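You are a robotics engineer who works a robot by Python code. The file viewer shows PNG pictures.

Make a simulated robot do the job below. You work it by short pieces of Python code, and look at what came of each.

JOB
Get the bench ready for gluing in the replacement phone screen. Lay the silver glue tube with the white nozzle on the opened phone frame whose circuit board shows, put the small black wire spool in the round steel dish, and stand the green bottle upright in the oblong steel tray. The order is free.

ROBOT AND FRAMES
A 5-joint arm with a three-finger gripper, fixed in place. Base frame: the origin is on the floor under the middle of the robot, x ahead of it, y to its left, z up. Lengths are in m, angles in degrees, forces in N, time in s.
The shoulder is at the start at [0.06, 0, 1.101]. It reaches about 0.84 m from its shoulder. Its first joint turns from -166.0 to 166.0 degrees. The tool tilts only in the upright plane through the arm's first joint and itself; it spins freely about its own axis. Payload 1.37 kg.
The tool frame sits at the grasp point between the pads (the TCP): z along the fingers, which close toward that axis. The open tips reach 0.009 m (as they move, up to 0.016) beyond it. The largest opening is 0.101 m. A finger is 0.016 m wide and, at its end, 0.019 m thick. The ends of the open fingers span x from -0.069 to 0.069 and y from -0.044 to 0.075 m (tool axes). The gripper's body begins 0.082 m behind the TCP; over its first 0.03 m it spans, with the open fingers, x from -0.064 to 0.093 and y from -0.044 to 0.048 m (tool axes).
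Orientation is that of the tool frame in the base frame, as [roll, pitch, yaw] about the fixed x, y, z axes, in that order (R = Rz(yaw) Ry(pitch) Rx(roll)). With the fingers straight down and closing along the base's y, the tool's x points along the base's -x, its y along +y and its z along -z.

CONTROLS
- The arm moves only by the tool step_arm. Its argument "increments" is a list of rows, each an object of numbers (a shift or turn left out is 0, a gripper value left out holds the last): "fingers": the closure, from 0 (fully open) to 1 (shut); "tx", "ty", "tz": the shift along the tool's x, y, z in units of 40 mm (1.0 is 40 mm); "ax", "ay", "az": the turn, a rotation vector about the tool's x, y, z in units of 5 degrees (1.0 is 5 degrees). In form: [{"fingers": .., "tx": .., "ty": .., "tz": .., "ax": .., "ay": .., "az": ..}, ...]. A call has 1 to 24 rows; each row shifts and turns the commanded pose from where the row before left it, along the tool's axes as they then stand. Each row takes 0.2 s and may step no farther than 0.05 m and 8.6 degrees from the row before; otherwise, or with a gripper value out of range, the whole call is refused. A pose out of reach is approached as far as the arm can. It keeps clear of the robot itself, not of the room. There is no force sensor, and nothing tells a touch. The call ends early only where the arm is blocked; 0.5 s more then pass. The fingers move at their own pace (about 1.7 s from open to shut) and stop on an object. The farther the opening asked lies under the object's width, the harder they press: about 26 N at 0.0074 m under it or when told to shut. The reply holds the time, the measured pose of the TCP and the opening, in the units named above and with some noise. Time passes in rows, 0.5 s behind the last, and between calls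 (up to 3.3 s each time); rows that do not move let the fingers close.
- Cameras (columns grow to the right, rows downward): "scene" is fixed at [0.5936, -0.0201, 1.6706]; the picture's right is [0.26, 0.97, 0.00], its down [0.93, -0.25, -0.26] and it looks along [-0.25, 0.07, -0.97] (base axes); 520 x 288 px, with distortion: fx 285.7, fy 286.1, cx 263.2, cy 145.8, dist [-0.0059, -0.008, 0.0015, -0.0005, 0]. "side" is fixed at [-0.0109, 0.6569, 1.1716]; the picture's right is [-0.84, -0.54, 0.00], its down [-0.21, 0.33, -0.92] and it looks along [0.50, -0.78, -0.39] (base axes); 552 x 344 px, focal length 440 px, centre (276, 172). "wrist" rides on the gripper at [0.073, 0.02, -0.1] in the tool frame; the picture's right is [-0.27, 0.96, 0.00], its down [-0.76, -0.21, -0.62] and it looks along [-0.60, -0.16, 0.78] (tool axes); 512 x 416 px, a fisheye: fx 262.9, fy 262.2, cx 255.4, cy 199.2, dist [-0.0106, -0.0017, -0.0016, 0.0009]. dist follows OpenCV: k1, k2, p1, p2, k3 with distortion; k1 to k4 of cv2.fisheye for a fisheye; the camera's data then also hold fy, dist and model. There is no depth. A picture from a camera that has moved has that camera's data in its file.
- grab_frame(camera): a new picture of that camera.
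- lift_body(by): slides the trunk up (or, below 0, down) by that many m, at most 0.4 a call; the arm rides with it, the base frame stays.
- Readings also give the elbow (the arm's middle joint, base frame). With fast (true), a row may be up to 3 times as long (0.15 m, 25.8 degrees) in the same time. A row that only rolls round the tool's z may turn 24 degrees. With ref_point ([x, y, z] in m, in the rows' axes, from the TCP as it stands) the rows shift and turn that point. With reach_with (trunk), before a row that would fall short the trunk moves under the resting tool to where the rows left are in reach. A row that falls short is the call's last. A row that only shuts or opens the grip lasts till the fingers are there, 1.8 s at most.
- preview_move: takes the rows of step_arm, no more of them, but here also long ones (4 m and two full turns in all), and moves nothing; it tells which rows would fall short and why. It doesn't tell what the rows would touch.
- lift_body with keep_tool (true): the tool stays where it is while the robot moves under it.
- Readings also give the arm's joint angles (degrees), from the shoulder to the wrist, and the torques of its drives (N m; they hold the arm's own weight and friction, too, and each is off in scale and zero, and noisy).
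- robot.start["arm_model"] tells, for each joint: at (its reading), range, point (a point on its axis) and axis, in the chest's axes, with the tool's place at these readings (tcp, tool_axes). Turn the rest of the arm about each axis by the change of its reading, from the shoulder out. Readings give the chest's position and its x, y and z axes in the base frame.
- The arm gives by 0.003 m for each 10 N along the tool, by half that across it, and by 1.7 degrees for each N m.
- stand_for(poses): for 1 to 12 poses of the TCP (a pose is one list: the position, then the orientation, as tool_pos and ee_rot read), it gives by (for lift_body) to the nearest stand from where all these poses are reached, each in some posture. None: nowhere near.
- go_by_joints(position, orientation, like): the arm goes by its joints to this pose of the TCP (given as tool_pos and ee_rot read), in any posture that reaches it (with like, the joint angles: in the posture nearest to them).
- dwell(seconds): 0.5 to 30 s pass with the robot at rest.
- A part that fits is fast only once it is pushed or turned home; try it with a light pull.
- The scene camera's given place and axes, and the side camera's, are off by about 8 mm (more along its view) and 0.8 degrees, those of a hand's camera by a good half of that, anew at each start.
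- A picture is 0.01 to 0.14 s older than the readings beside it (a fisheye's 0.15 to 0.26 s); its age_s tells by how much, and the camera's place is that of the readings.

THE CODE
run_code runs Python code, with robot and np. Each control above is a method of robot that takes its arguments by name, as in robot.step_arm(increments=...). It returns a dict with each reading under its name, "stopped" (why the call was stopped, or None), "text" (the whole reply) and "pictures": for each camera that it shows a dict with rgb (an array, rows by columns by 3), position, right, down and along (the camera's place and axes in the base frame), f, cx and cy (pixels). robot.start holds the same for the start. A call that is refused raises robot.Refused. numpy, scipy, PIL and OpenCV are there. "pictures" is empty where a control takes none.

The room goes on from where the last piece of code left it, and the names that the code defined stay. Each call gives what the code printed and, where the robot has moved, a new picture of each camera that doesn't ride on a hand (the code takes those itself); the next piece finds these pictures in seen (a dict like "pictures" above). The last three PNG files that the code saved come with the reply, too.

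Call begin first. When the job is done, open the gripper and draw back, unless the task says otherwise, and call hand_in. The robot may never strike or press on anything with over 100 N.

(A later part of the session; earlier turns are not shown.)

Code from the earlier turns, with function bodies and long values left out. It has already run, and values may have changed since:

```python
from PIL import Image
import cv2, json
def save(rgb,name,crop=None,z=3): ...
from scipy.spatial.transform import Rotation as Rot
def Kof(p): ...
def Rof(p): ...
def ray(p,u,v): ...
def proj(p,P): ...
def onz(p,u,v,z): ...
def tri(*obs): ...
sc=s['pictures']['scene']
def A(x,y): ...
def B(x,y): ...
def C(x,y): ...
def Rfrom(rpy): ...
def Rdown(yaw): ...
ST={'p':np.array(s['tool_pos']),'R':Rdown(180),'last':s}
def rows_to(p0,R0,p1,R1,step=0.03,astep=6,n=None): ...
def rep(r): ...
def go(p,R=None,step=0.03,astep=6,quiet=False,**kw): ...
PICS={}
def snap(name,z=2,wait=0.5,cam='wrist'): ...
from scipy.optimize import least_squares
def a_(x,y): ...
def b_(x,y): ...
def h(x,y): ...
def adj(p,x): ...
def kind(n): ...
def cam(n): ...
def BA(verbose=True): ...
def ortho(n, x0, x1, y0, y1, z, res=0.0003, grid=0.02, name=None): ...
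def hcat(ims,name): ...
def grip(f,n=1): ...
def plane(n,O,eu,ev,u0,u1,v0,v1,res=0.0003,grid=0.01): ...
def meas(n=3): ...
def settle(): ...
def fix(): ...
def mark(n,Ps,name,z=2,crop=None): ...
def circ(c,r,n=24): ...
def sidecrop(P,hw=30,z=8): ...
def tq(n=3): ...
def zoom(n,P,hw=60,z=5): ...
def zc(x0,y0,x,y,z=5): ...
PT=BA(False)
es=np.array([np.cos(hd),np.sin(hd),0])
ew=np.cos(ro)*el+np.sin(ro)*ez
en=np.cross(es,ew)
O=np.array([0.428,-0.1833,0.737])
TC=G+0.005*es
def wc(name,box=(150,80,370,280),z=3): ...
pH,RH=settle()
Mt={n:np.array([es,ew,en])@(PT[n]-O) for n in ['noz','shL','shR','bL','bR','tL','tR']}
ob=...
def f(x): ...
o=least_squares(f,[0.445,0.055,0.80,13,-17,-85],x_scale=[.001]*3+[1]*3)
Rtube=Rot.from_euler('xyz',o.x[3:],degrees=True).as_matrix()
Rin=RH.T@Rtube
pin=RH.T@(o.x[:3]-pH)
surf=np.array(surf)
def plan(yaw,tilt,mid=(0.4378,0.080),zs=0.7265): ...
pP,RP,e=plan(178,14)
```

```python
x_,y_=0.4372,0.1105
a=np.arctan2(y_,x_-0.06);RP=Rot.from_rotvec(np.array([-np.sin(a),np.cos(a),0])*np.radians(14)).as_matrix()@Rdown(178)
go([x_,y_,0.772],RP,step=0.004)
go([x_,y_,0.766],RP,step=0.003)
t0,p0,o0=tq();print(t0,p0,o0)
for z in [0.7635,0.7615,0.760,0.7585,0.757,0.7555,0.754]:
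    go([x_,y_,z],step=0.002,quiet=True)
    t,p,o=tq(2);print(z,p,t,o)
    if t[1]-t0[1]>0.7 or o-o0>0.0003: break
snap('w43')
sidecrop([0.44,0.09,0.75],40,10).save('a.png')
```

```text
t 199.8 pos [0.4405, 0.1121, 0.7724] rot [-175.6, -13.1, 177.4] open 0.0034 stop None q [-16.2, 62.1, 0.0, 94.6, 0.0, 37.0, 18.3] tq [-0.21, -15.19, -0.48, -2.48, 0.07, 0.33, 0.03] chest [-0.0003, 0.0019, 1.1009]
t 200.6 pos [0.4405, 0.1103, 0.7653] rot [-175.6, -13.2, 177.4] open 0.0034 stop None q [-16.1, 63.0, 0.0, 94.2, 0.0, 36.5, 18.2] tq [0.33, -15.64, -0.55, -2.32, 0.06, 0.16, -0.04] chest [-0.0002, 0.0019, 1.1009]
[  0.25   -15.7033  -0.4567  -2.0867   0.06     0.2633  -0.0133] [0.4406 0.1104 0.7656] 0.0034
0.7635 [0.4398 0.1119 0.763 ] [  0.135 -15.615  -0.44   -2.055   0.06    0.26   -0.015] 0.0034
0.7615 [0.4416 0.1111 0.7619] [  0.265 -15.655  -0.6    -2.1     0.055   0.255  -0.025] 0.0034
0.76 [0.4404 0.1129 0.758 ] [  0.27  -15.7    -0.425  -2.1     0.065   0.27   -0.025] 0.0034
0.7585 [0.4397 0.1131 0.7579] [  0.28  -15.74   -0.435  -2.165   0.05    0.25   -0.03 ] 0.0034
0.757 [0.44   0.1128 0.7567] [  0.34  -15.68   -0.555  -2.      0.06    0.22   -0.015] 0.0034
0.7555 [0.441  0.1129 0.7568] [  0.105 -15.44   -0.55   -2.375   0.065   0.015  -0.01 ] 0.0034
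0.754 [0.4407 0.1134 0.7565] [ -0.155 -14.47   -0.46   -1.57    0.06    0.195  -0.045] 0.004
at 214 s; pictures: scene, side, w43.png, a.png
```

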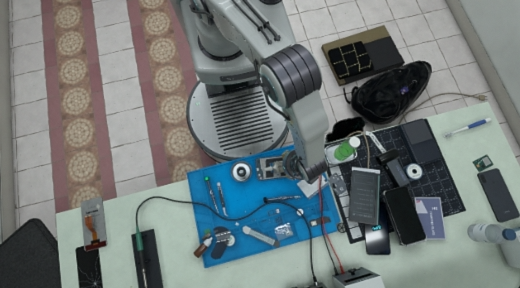

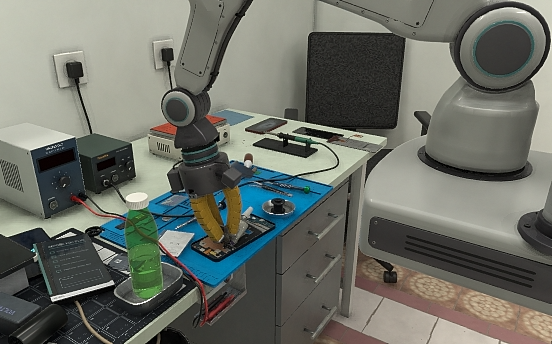

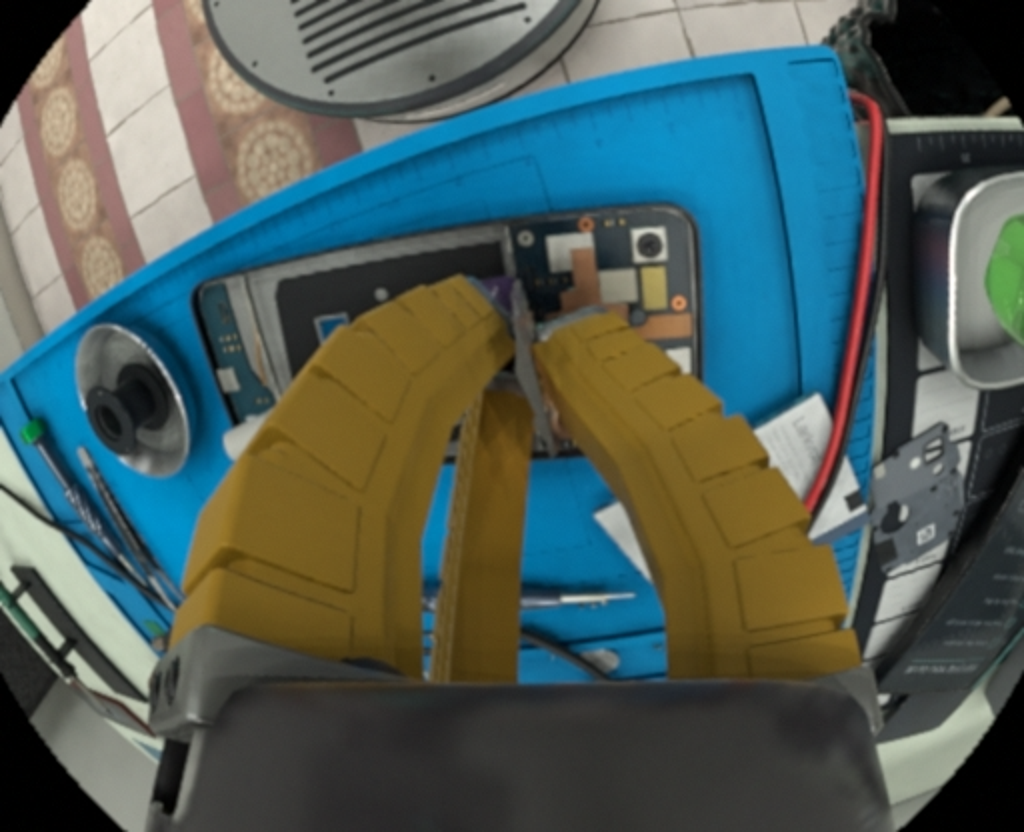

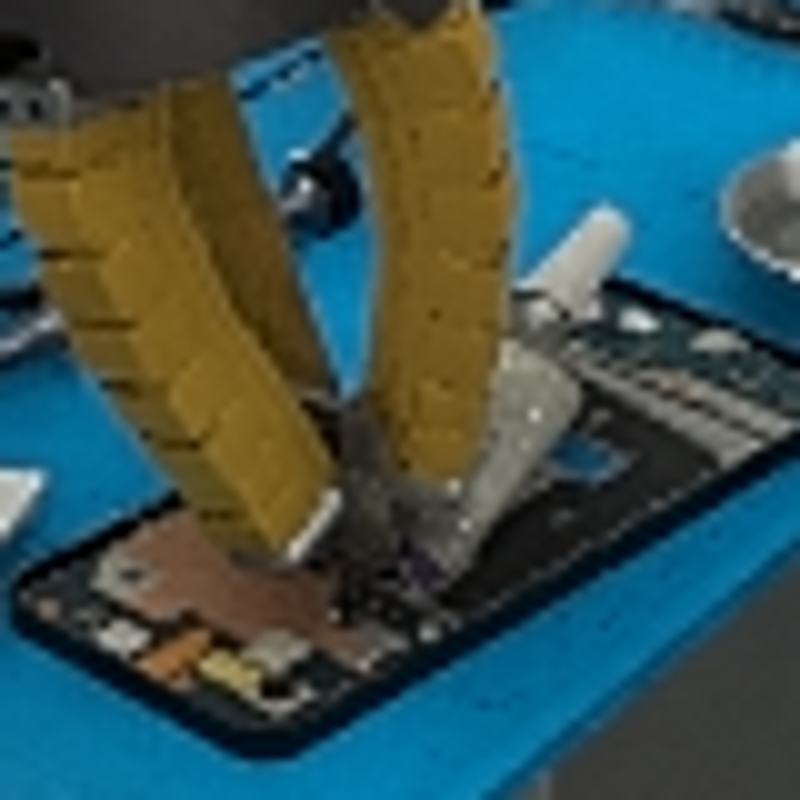

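```python
go([x_,y_,0.7565],step=0.002)
ims=[]
for f_,dy in [(0.96,0),(0.925,0),(0.89,-0.001),(0.855,-0.002),(0.82,-0.003),(0.78,-0.004)]:
    rows=rows_to(ST['p'],ST['R'],np.array([x_,y_+dy,0.7565]),ST['R'],n=1);rows[0]['fingers']=f_
    r=robot.step_arm(increments=rows+[dict(fingers=f_)]);ST['p']=np.array([x_,y_+dy,0.7565]);print(f_,r['opening'],r['tool_pos'],r['joint torques'])
    ims.append(sidecrop([0.44,0.09,0.745],32,5))
hcat(ims,'a.png')
snap('w44')
```

```text
t 214.2 pos [0.4405, 0.1134, 0.7573] rot [-175.5, -13.1, 177.4] open 0.004 stop None q [-16.3, 64.4, 0.0, 93.5, 0.0, 35.8, 18.4] tq [0.31, -15.51, -0.54, -2.04, 0.06, 0.33, -0.06] chest [-0.0003, 0.0019, 1.1009]
0.96 0.004 [0.4405, 0.1133, 0.7573] [0.5, -15.39, -0.64, -2.15, 0.06, 0.21, -0.02]
0.925 0.0082 [0.4407, 0.1118, 0.7567] [0.32, -14.8, -0.29, -2.32, 0.07, 0.17, -0.03]
0.89 0.0129 [0.4393, 0.1103, 0.7572] [0.67, -14.93, -0.57, -2.42, 0.05, 0.26, -0.03]
0.855 0.0142 [0.4392, 0.11, 0.7567] [0.15, -15.58, -0.64, -2.18, 0.05, 0.21, -0.03]
0.82 0.0208 [0.4384, 0.1086, 0.7563] [0.38, -15.08, -0.44, -2.3, 0.1, 0.23, -0.03]
0.78 0.0213 [0.4404, 0.1091, 0.7573] [0.32, -15.54, -0.49, -2.16, 0.07, 0.24, -0.01]
at 219 s; pictures: scene, side, a.png, w44.png
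```

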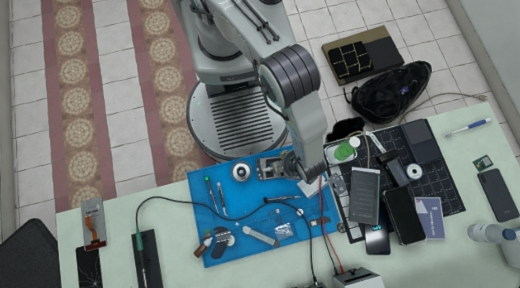

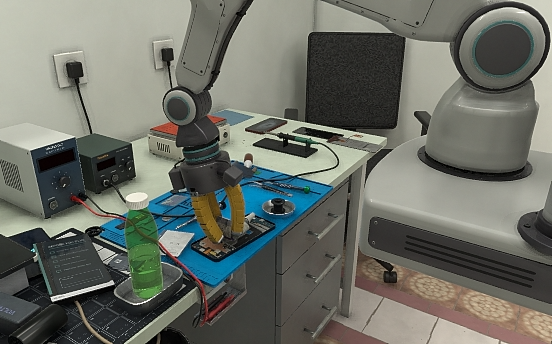

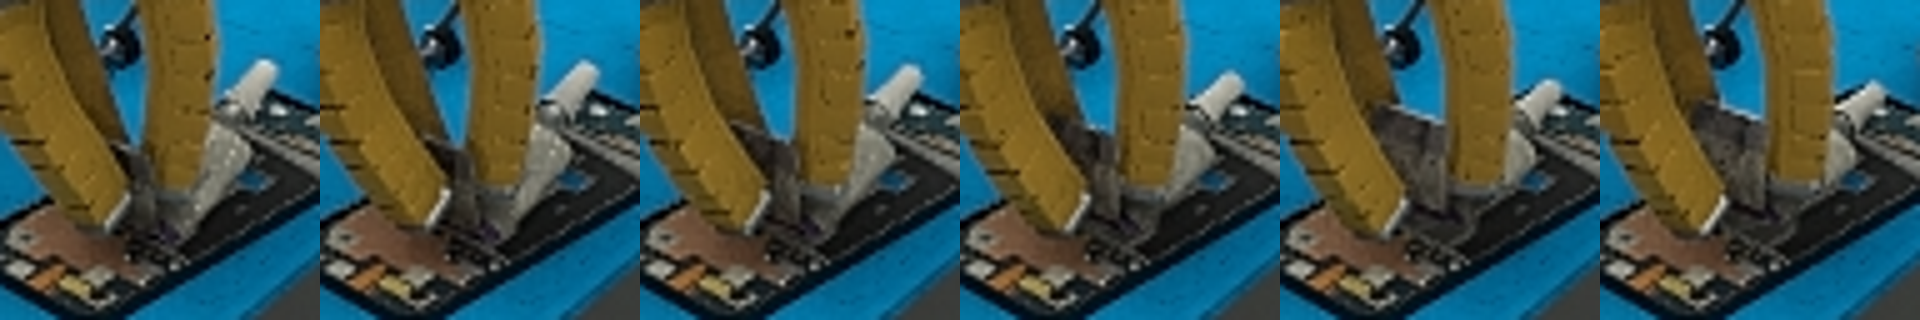

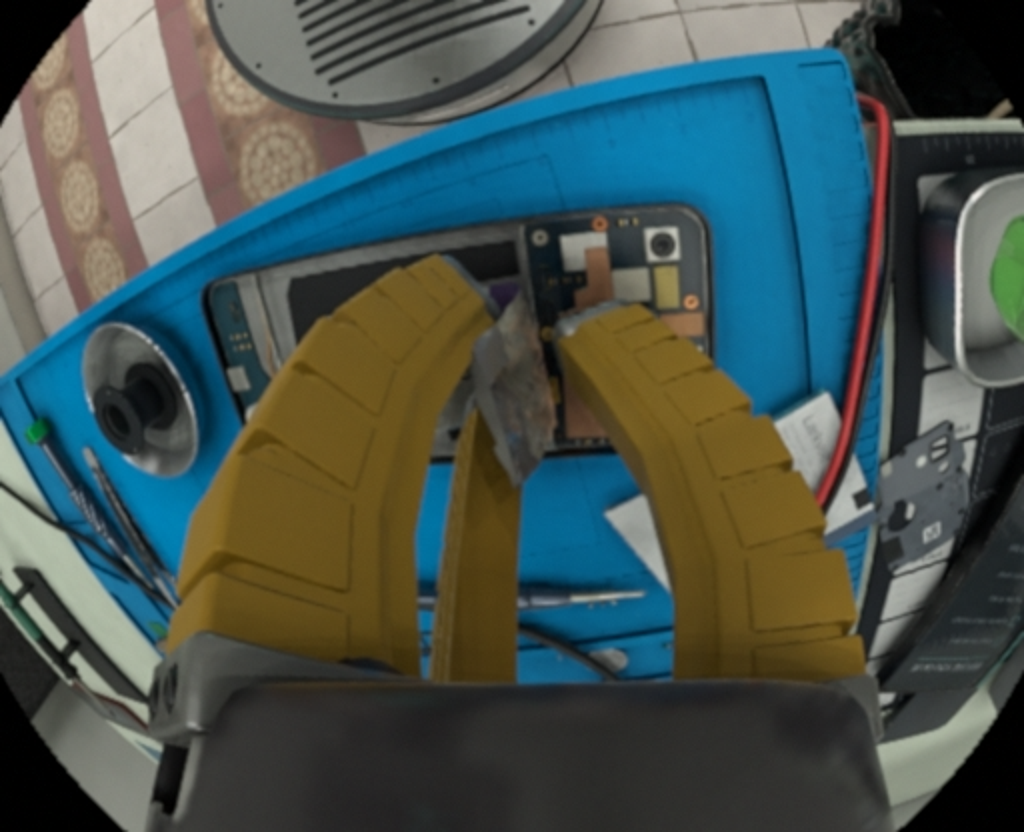

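```python
tp=np.array([x_,y_-0.006,0.760])
rows=rows_to(ST['p'],ST['R'],tp,ST['R'],n=6)
for r_,f_ in zip(rows,[0.74,0.70,0.66,0.61,0.56,0.50]): r_['fingers']=f_
r=robot.step_arm(increments=rows+[dict(fingers=0.45)]*2);ST['p']=tp;rep(r)
snap('w45')
go([x_+0.003,y_-0.005,0.81],step=0.008)
grip(0)
go([0.44,0.08,0.84],Rdown(180),step=0.015,astep=4)
snap('w46')
sidecrop([0.44,0.06,0.75],50,8).save('a.png')
```

```text
t 221.0 pos [0.4397, 0.1074, 0.7591] rot [-175.5, -13.3, 177.2] open 0.0541 stop None q [-15.6, 63.9, 0.0, 93.9, 0.0, 36.3, 17.9] tq [0.19, -15.37, -0.61, -2.17, 0.03, 0.21, 0.0] chest [-0.0003, 0.0019, 1.1009]
t 223.3 pos [0.4435, 0.1059, 0.8096] rot [-175.5, -13.3, 177.2] open 0.0541 stop None q [-15.4, 57.0, 0.0, 95.8, 0.0, 41.1, 17.6] tq [0.3, -14.59, -0.5, -2.8, 0.07, 0.31, -0.02] chest [-0.0004, 0.0018, 1.1009]
t 224.2 pos [0.4437, 0.106, 0.8093] rot [-175.5, -13.4, 177.2] open 0.099 stop None q [-15.4, 57.1, 0.0, 95.6, 0.0, 41.3, 17.7] tq [0.39, -14.94, -0.51, -2.23, 0.06, 0.18, -0.05] chest [-0.0003, 0.0019, 1.1009]
t 225.5 pos [0.4416, 0.0805, 0.8384] rot [180.0, 0.1, 179.7] open 0.099 stop None q [-11.8, 46.1, 0.0, 114.2, 0.0, 19.5, 12.1] tq [-0.08, -13.05, -0.6, -2.48, 0.06, -0.09, 0.02] chest [-0.0005, 0.0018, 1.1009]
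at 226 s; pictures: scene, side, w45.png, w46.png, a.png
```

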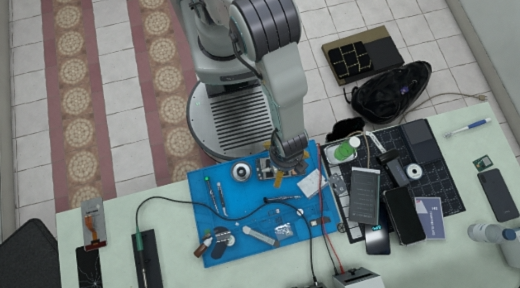

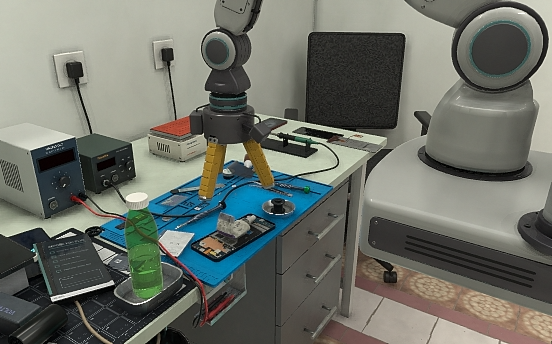

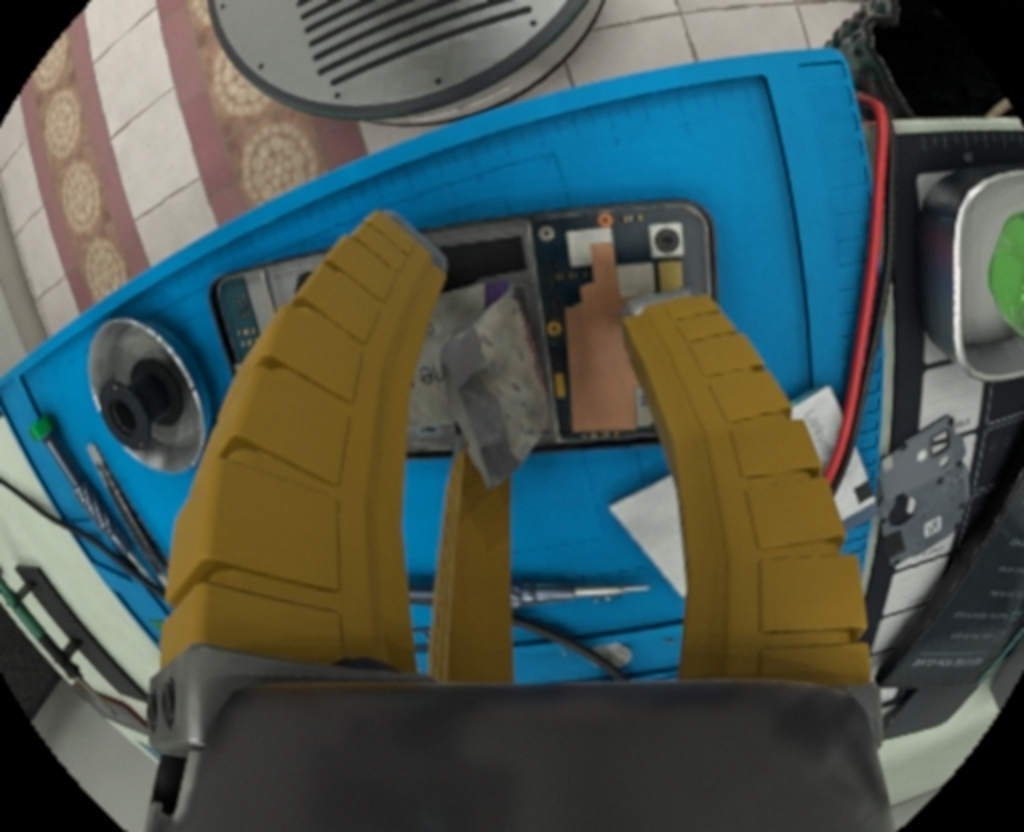

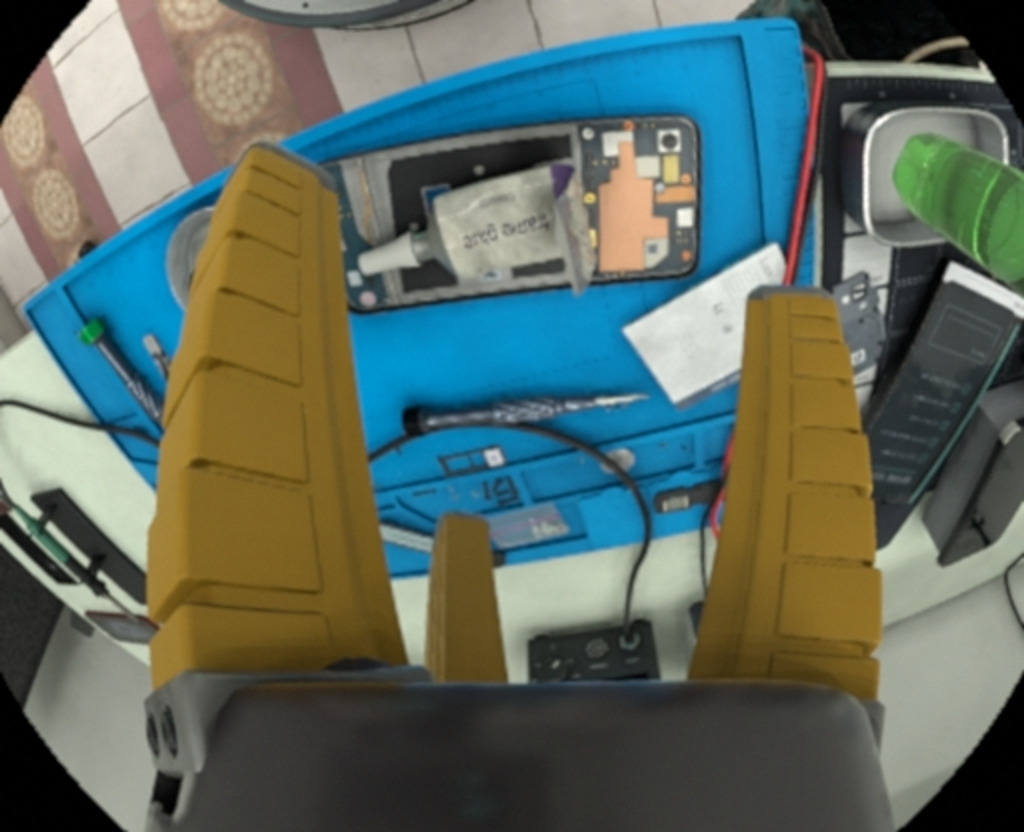

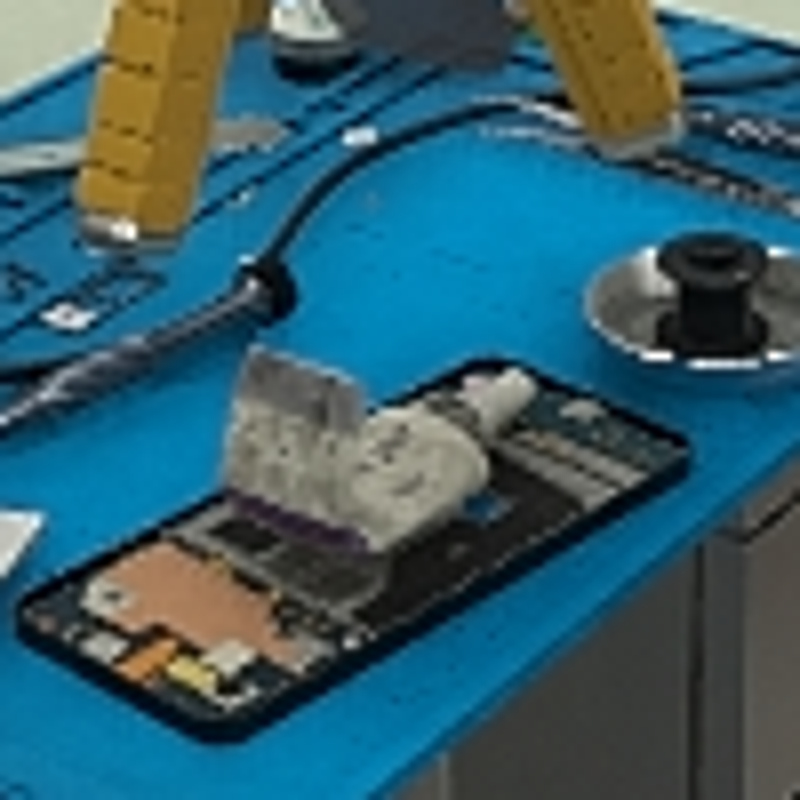

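```python
go([0.43,0.08,1.02],step=0.025)
go([0.373,0.276,1.04],step=0.03)
robot.dwell(seconds=4)
p1=robot.grab_frame(camera='scene')['pictures']['scene'];p2=robot.grab_frame(camera='side')['pictures']['side']
PICS['sc5']=p1;PICS['sd5']=p2
a=Image.fromarray(sc['rgb']).crop((170,120,400,280)).resize((920,640),Image.BICUBIC);b=Image.fromarray(p1['rgb']).crop((170,120,400,280)).resize((920,640),Image.BICUBIC)
hcat([a,b],'a.png')
save(p2['rgb'],'b.png',(80,130,360,330),5)
d=np.abs(cv2.GaussianBlur(p1['rgb'].astype(np.float32),(3,3),0)-cv2.GaussianBlur(sc['rgb'].astype(np.float32),(3,3),0)).max(2)
save(np.clip(d*3,0,255).astype(np.uint8),'c.png',None,3)
```

```text
t 228.1 pos [0.43, 0.081, 1.0181] rot [180.0, 0.2, 179.7] open 0.099 stop None q [-12.3, 21.9, 0.0, 109.7, 0.0, 48.2, 12.6] tq [0.31, -9.94, -0.61, -4.43, 0.06, -0.03, -0.03] chest [-0.0007, 0.0017, 1.1009]
t 230.3 pos [0.3752, 0.2772, 1.0397] rot [180.0, 0.1, 179.7] open 0.099 stop None q [-41.1, 25.8, 0.0, 97.6, 0.0, 56.5, 41.5] tq [0.28, -11.76, -0.48, -4.07, 0.08, -0.17, -0.06] chest [-0.0009, 0.0023, 1.1009]
at 234 s; pictures: scene, side, a.png, b.png, c.png
```

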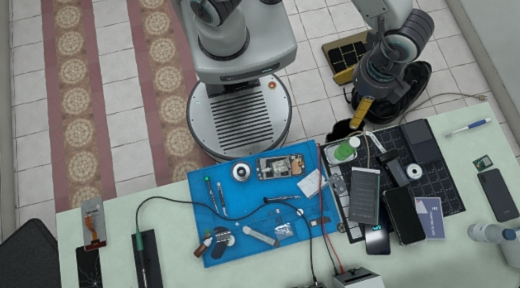

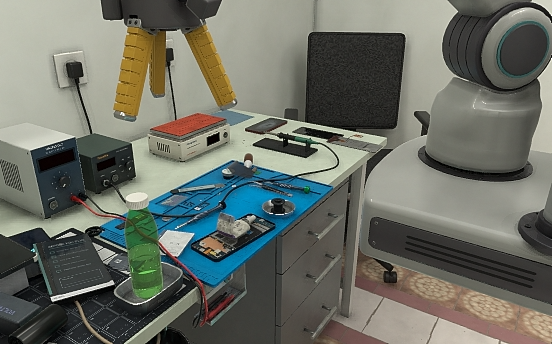

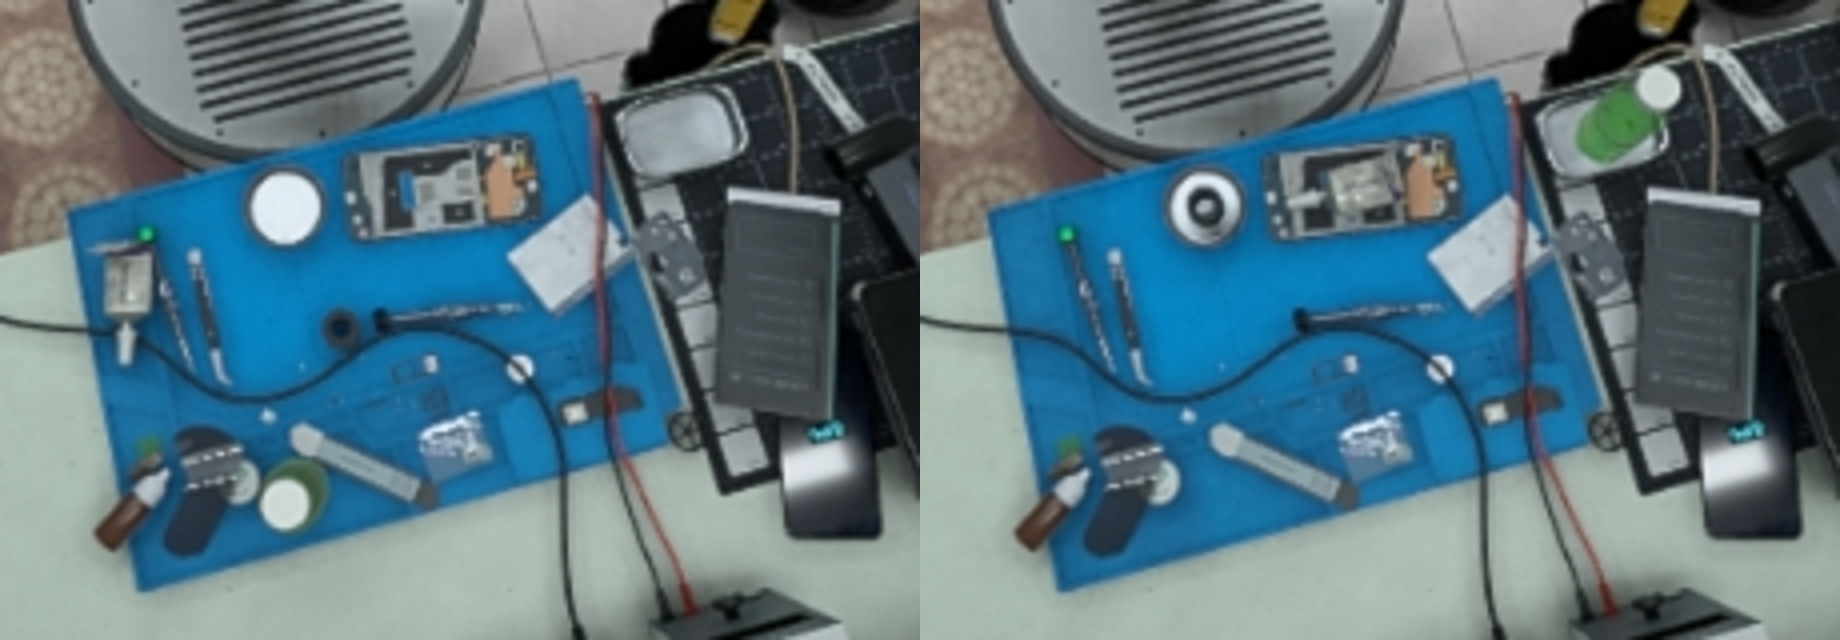

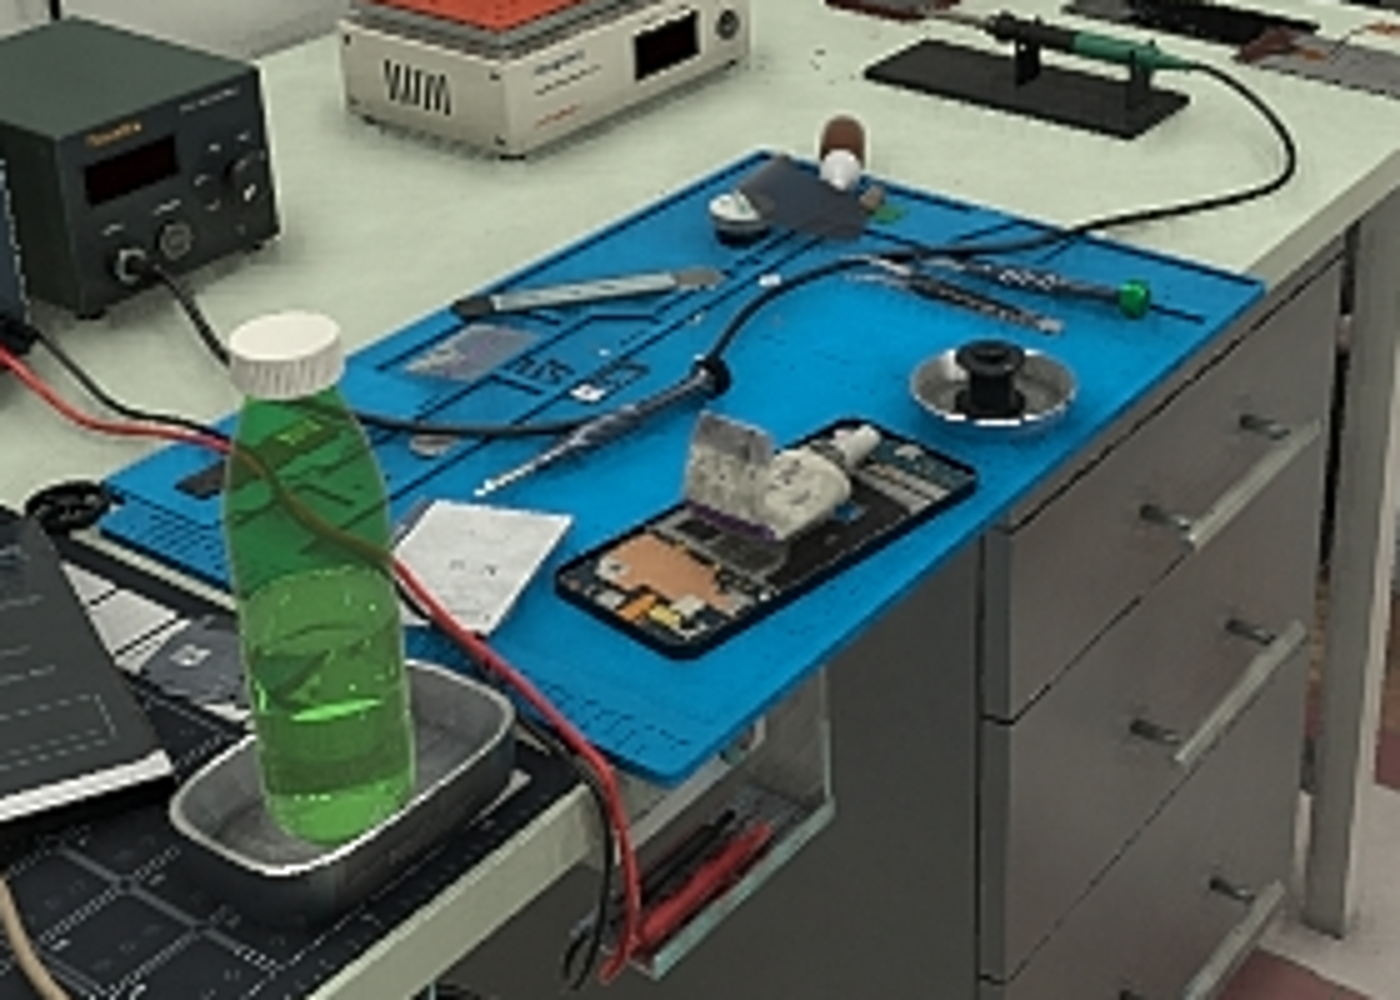

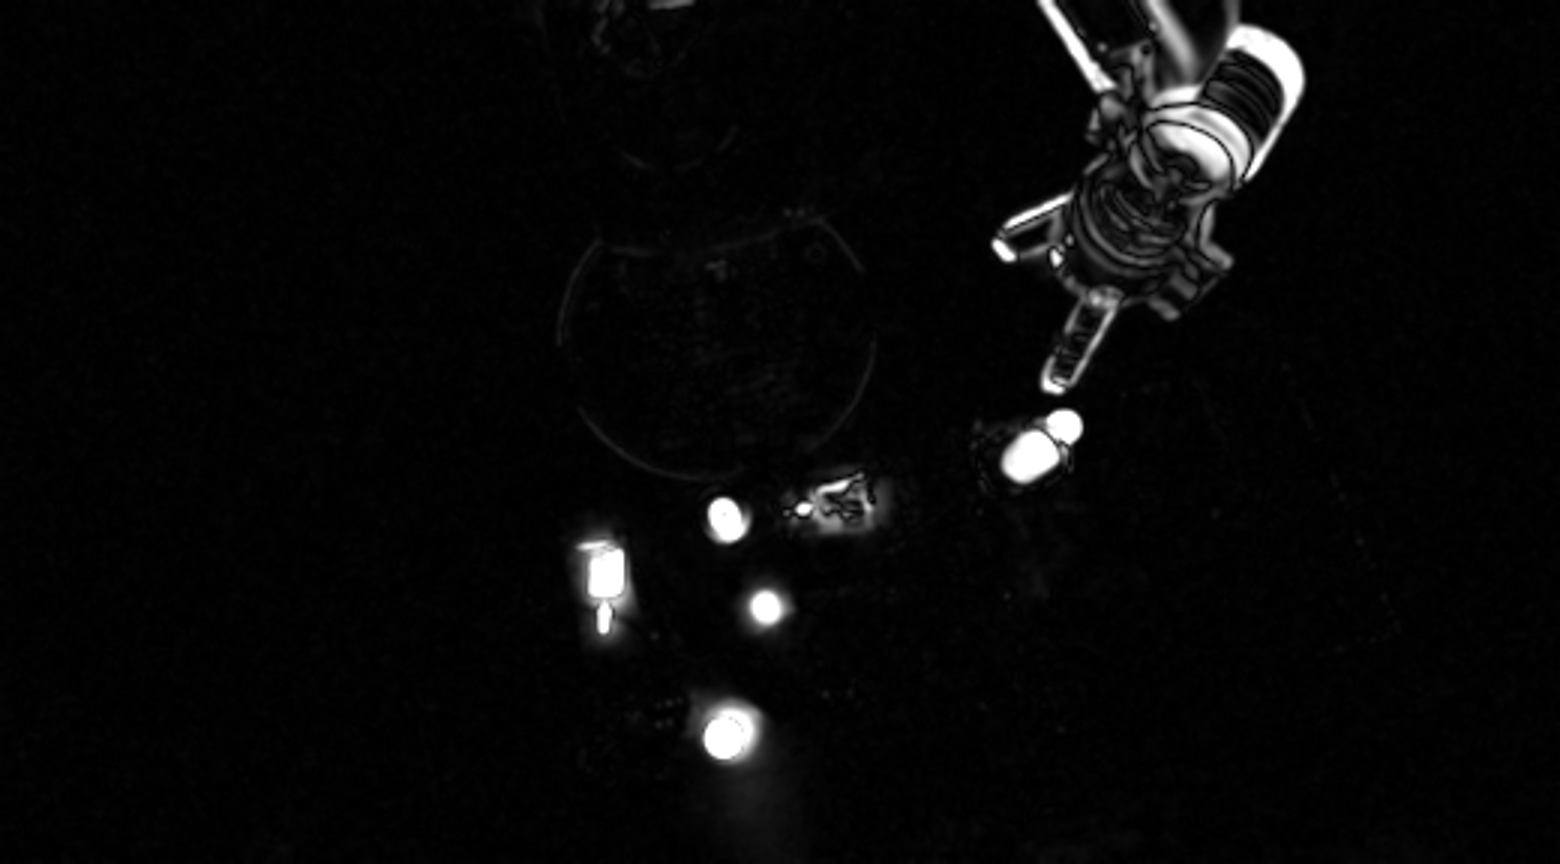

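Request:
hand_in()

```text
Handed in.
```

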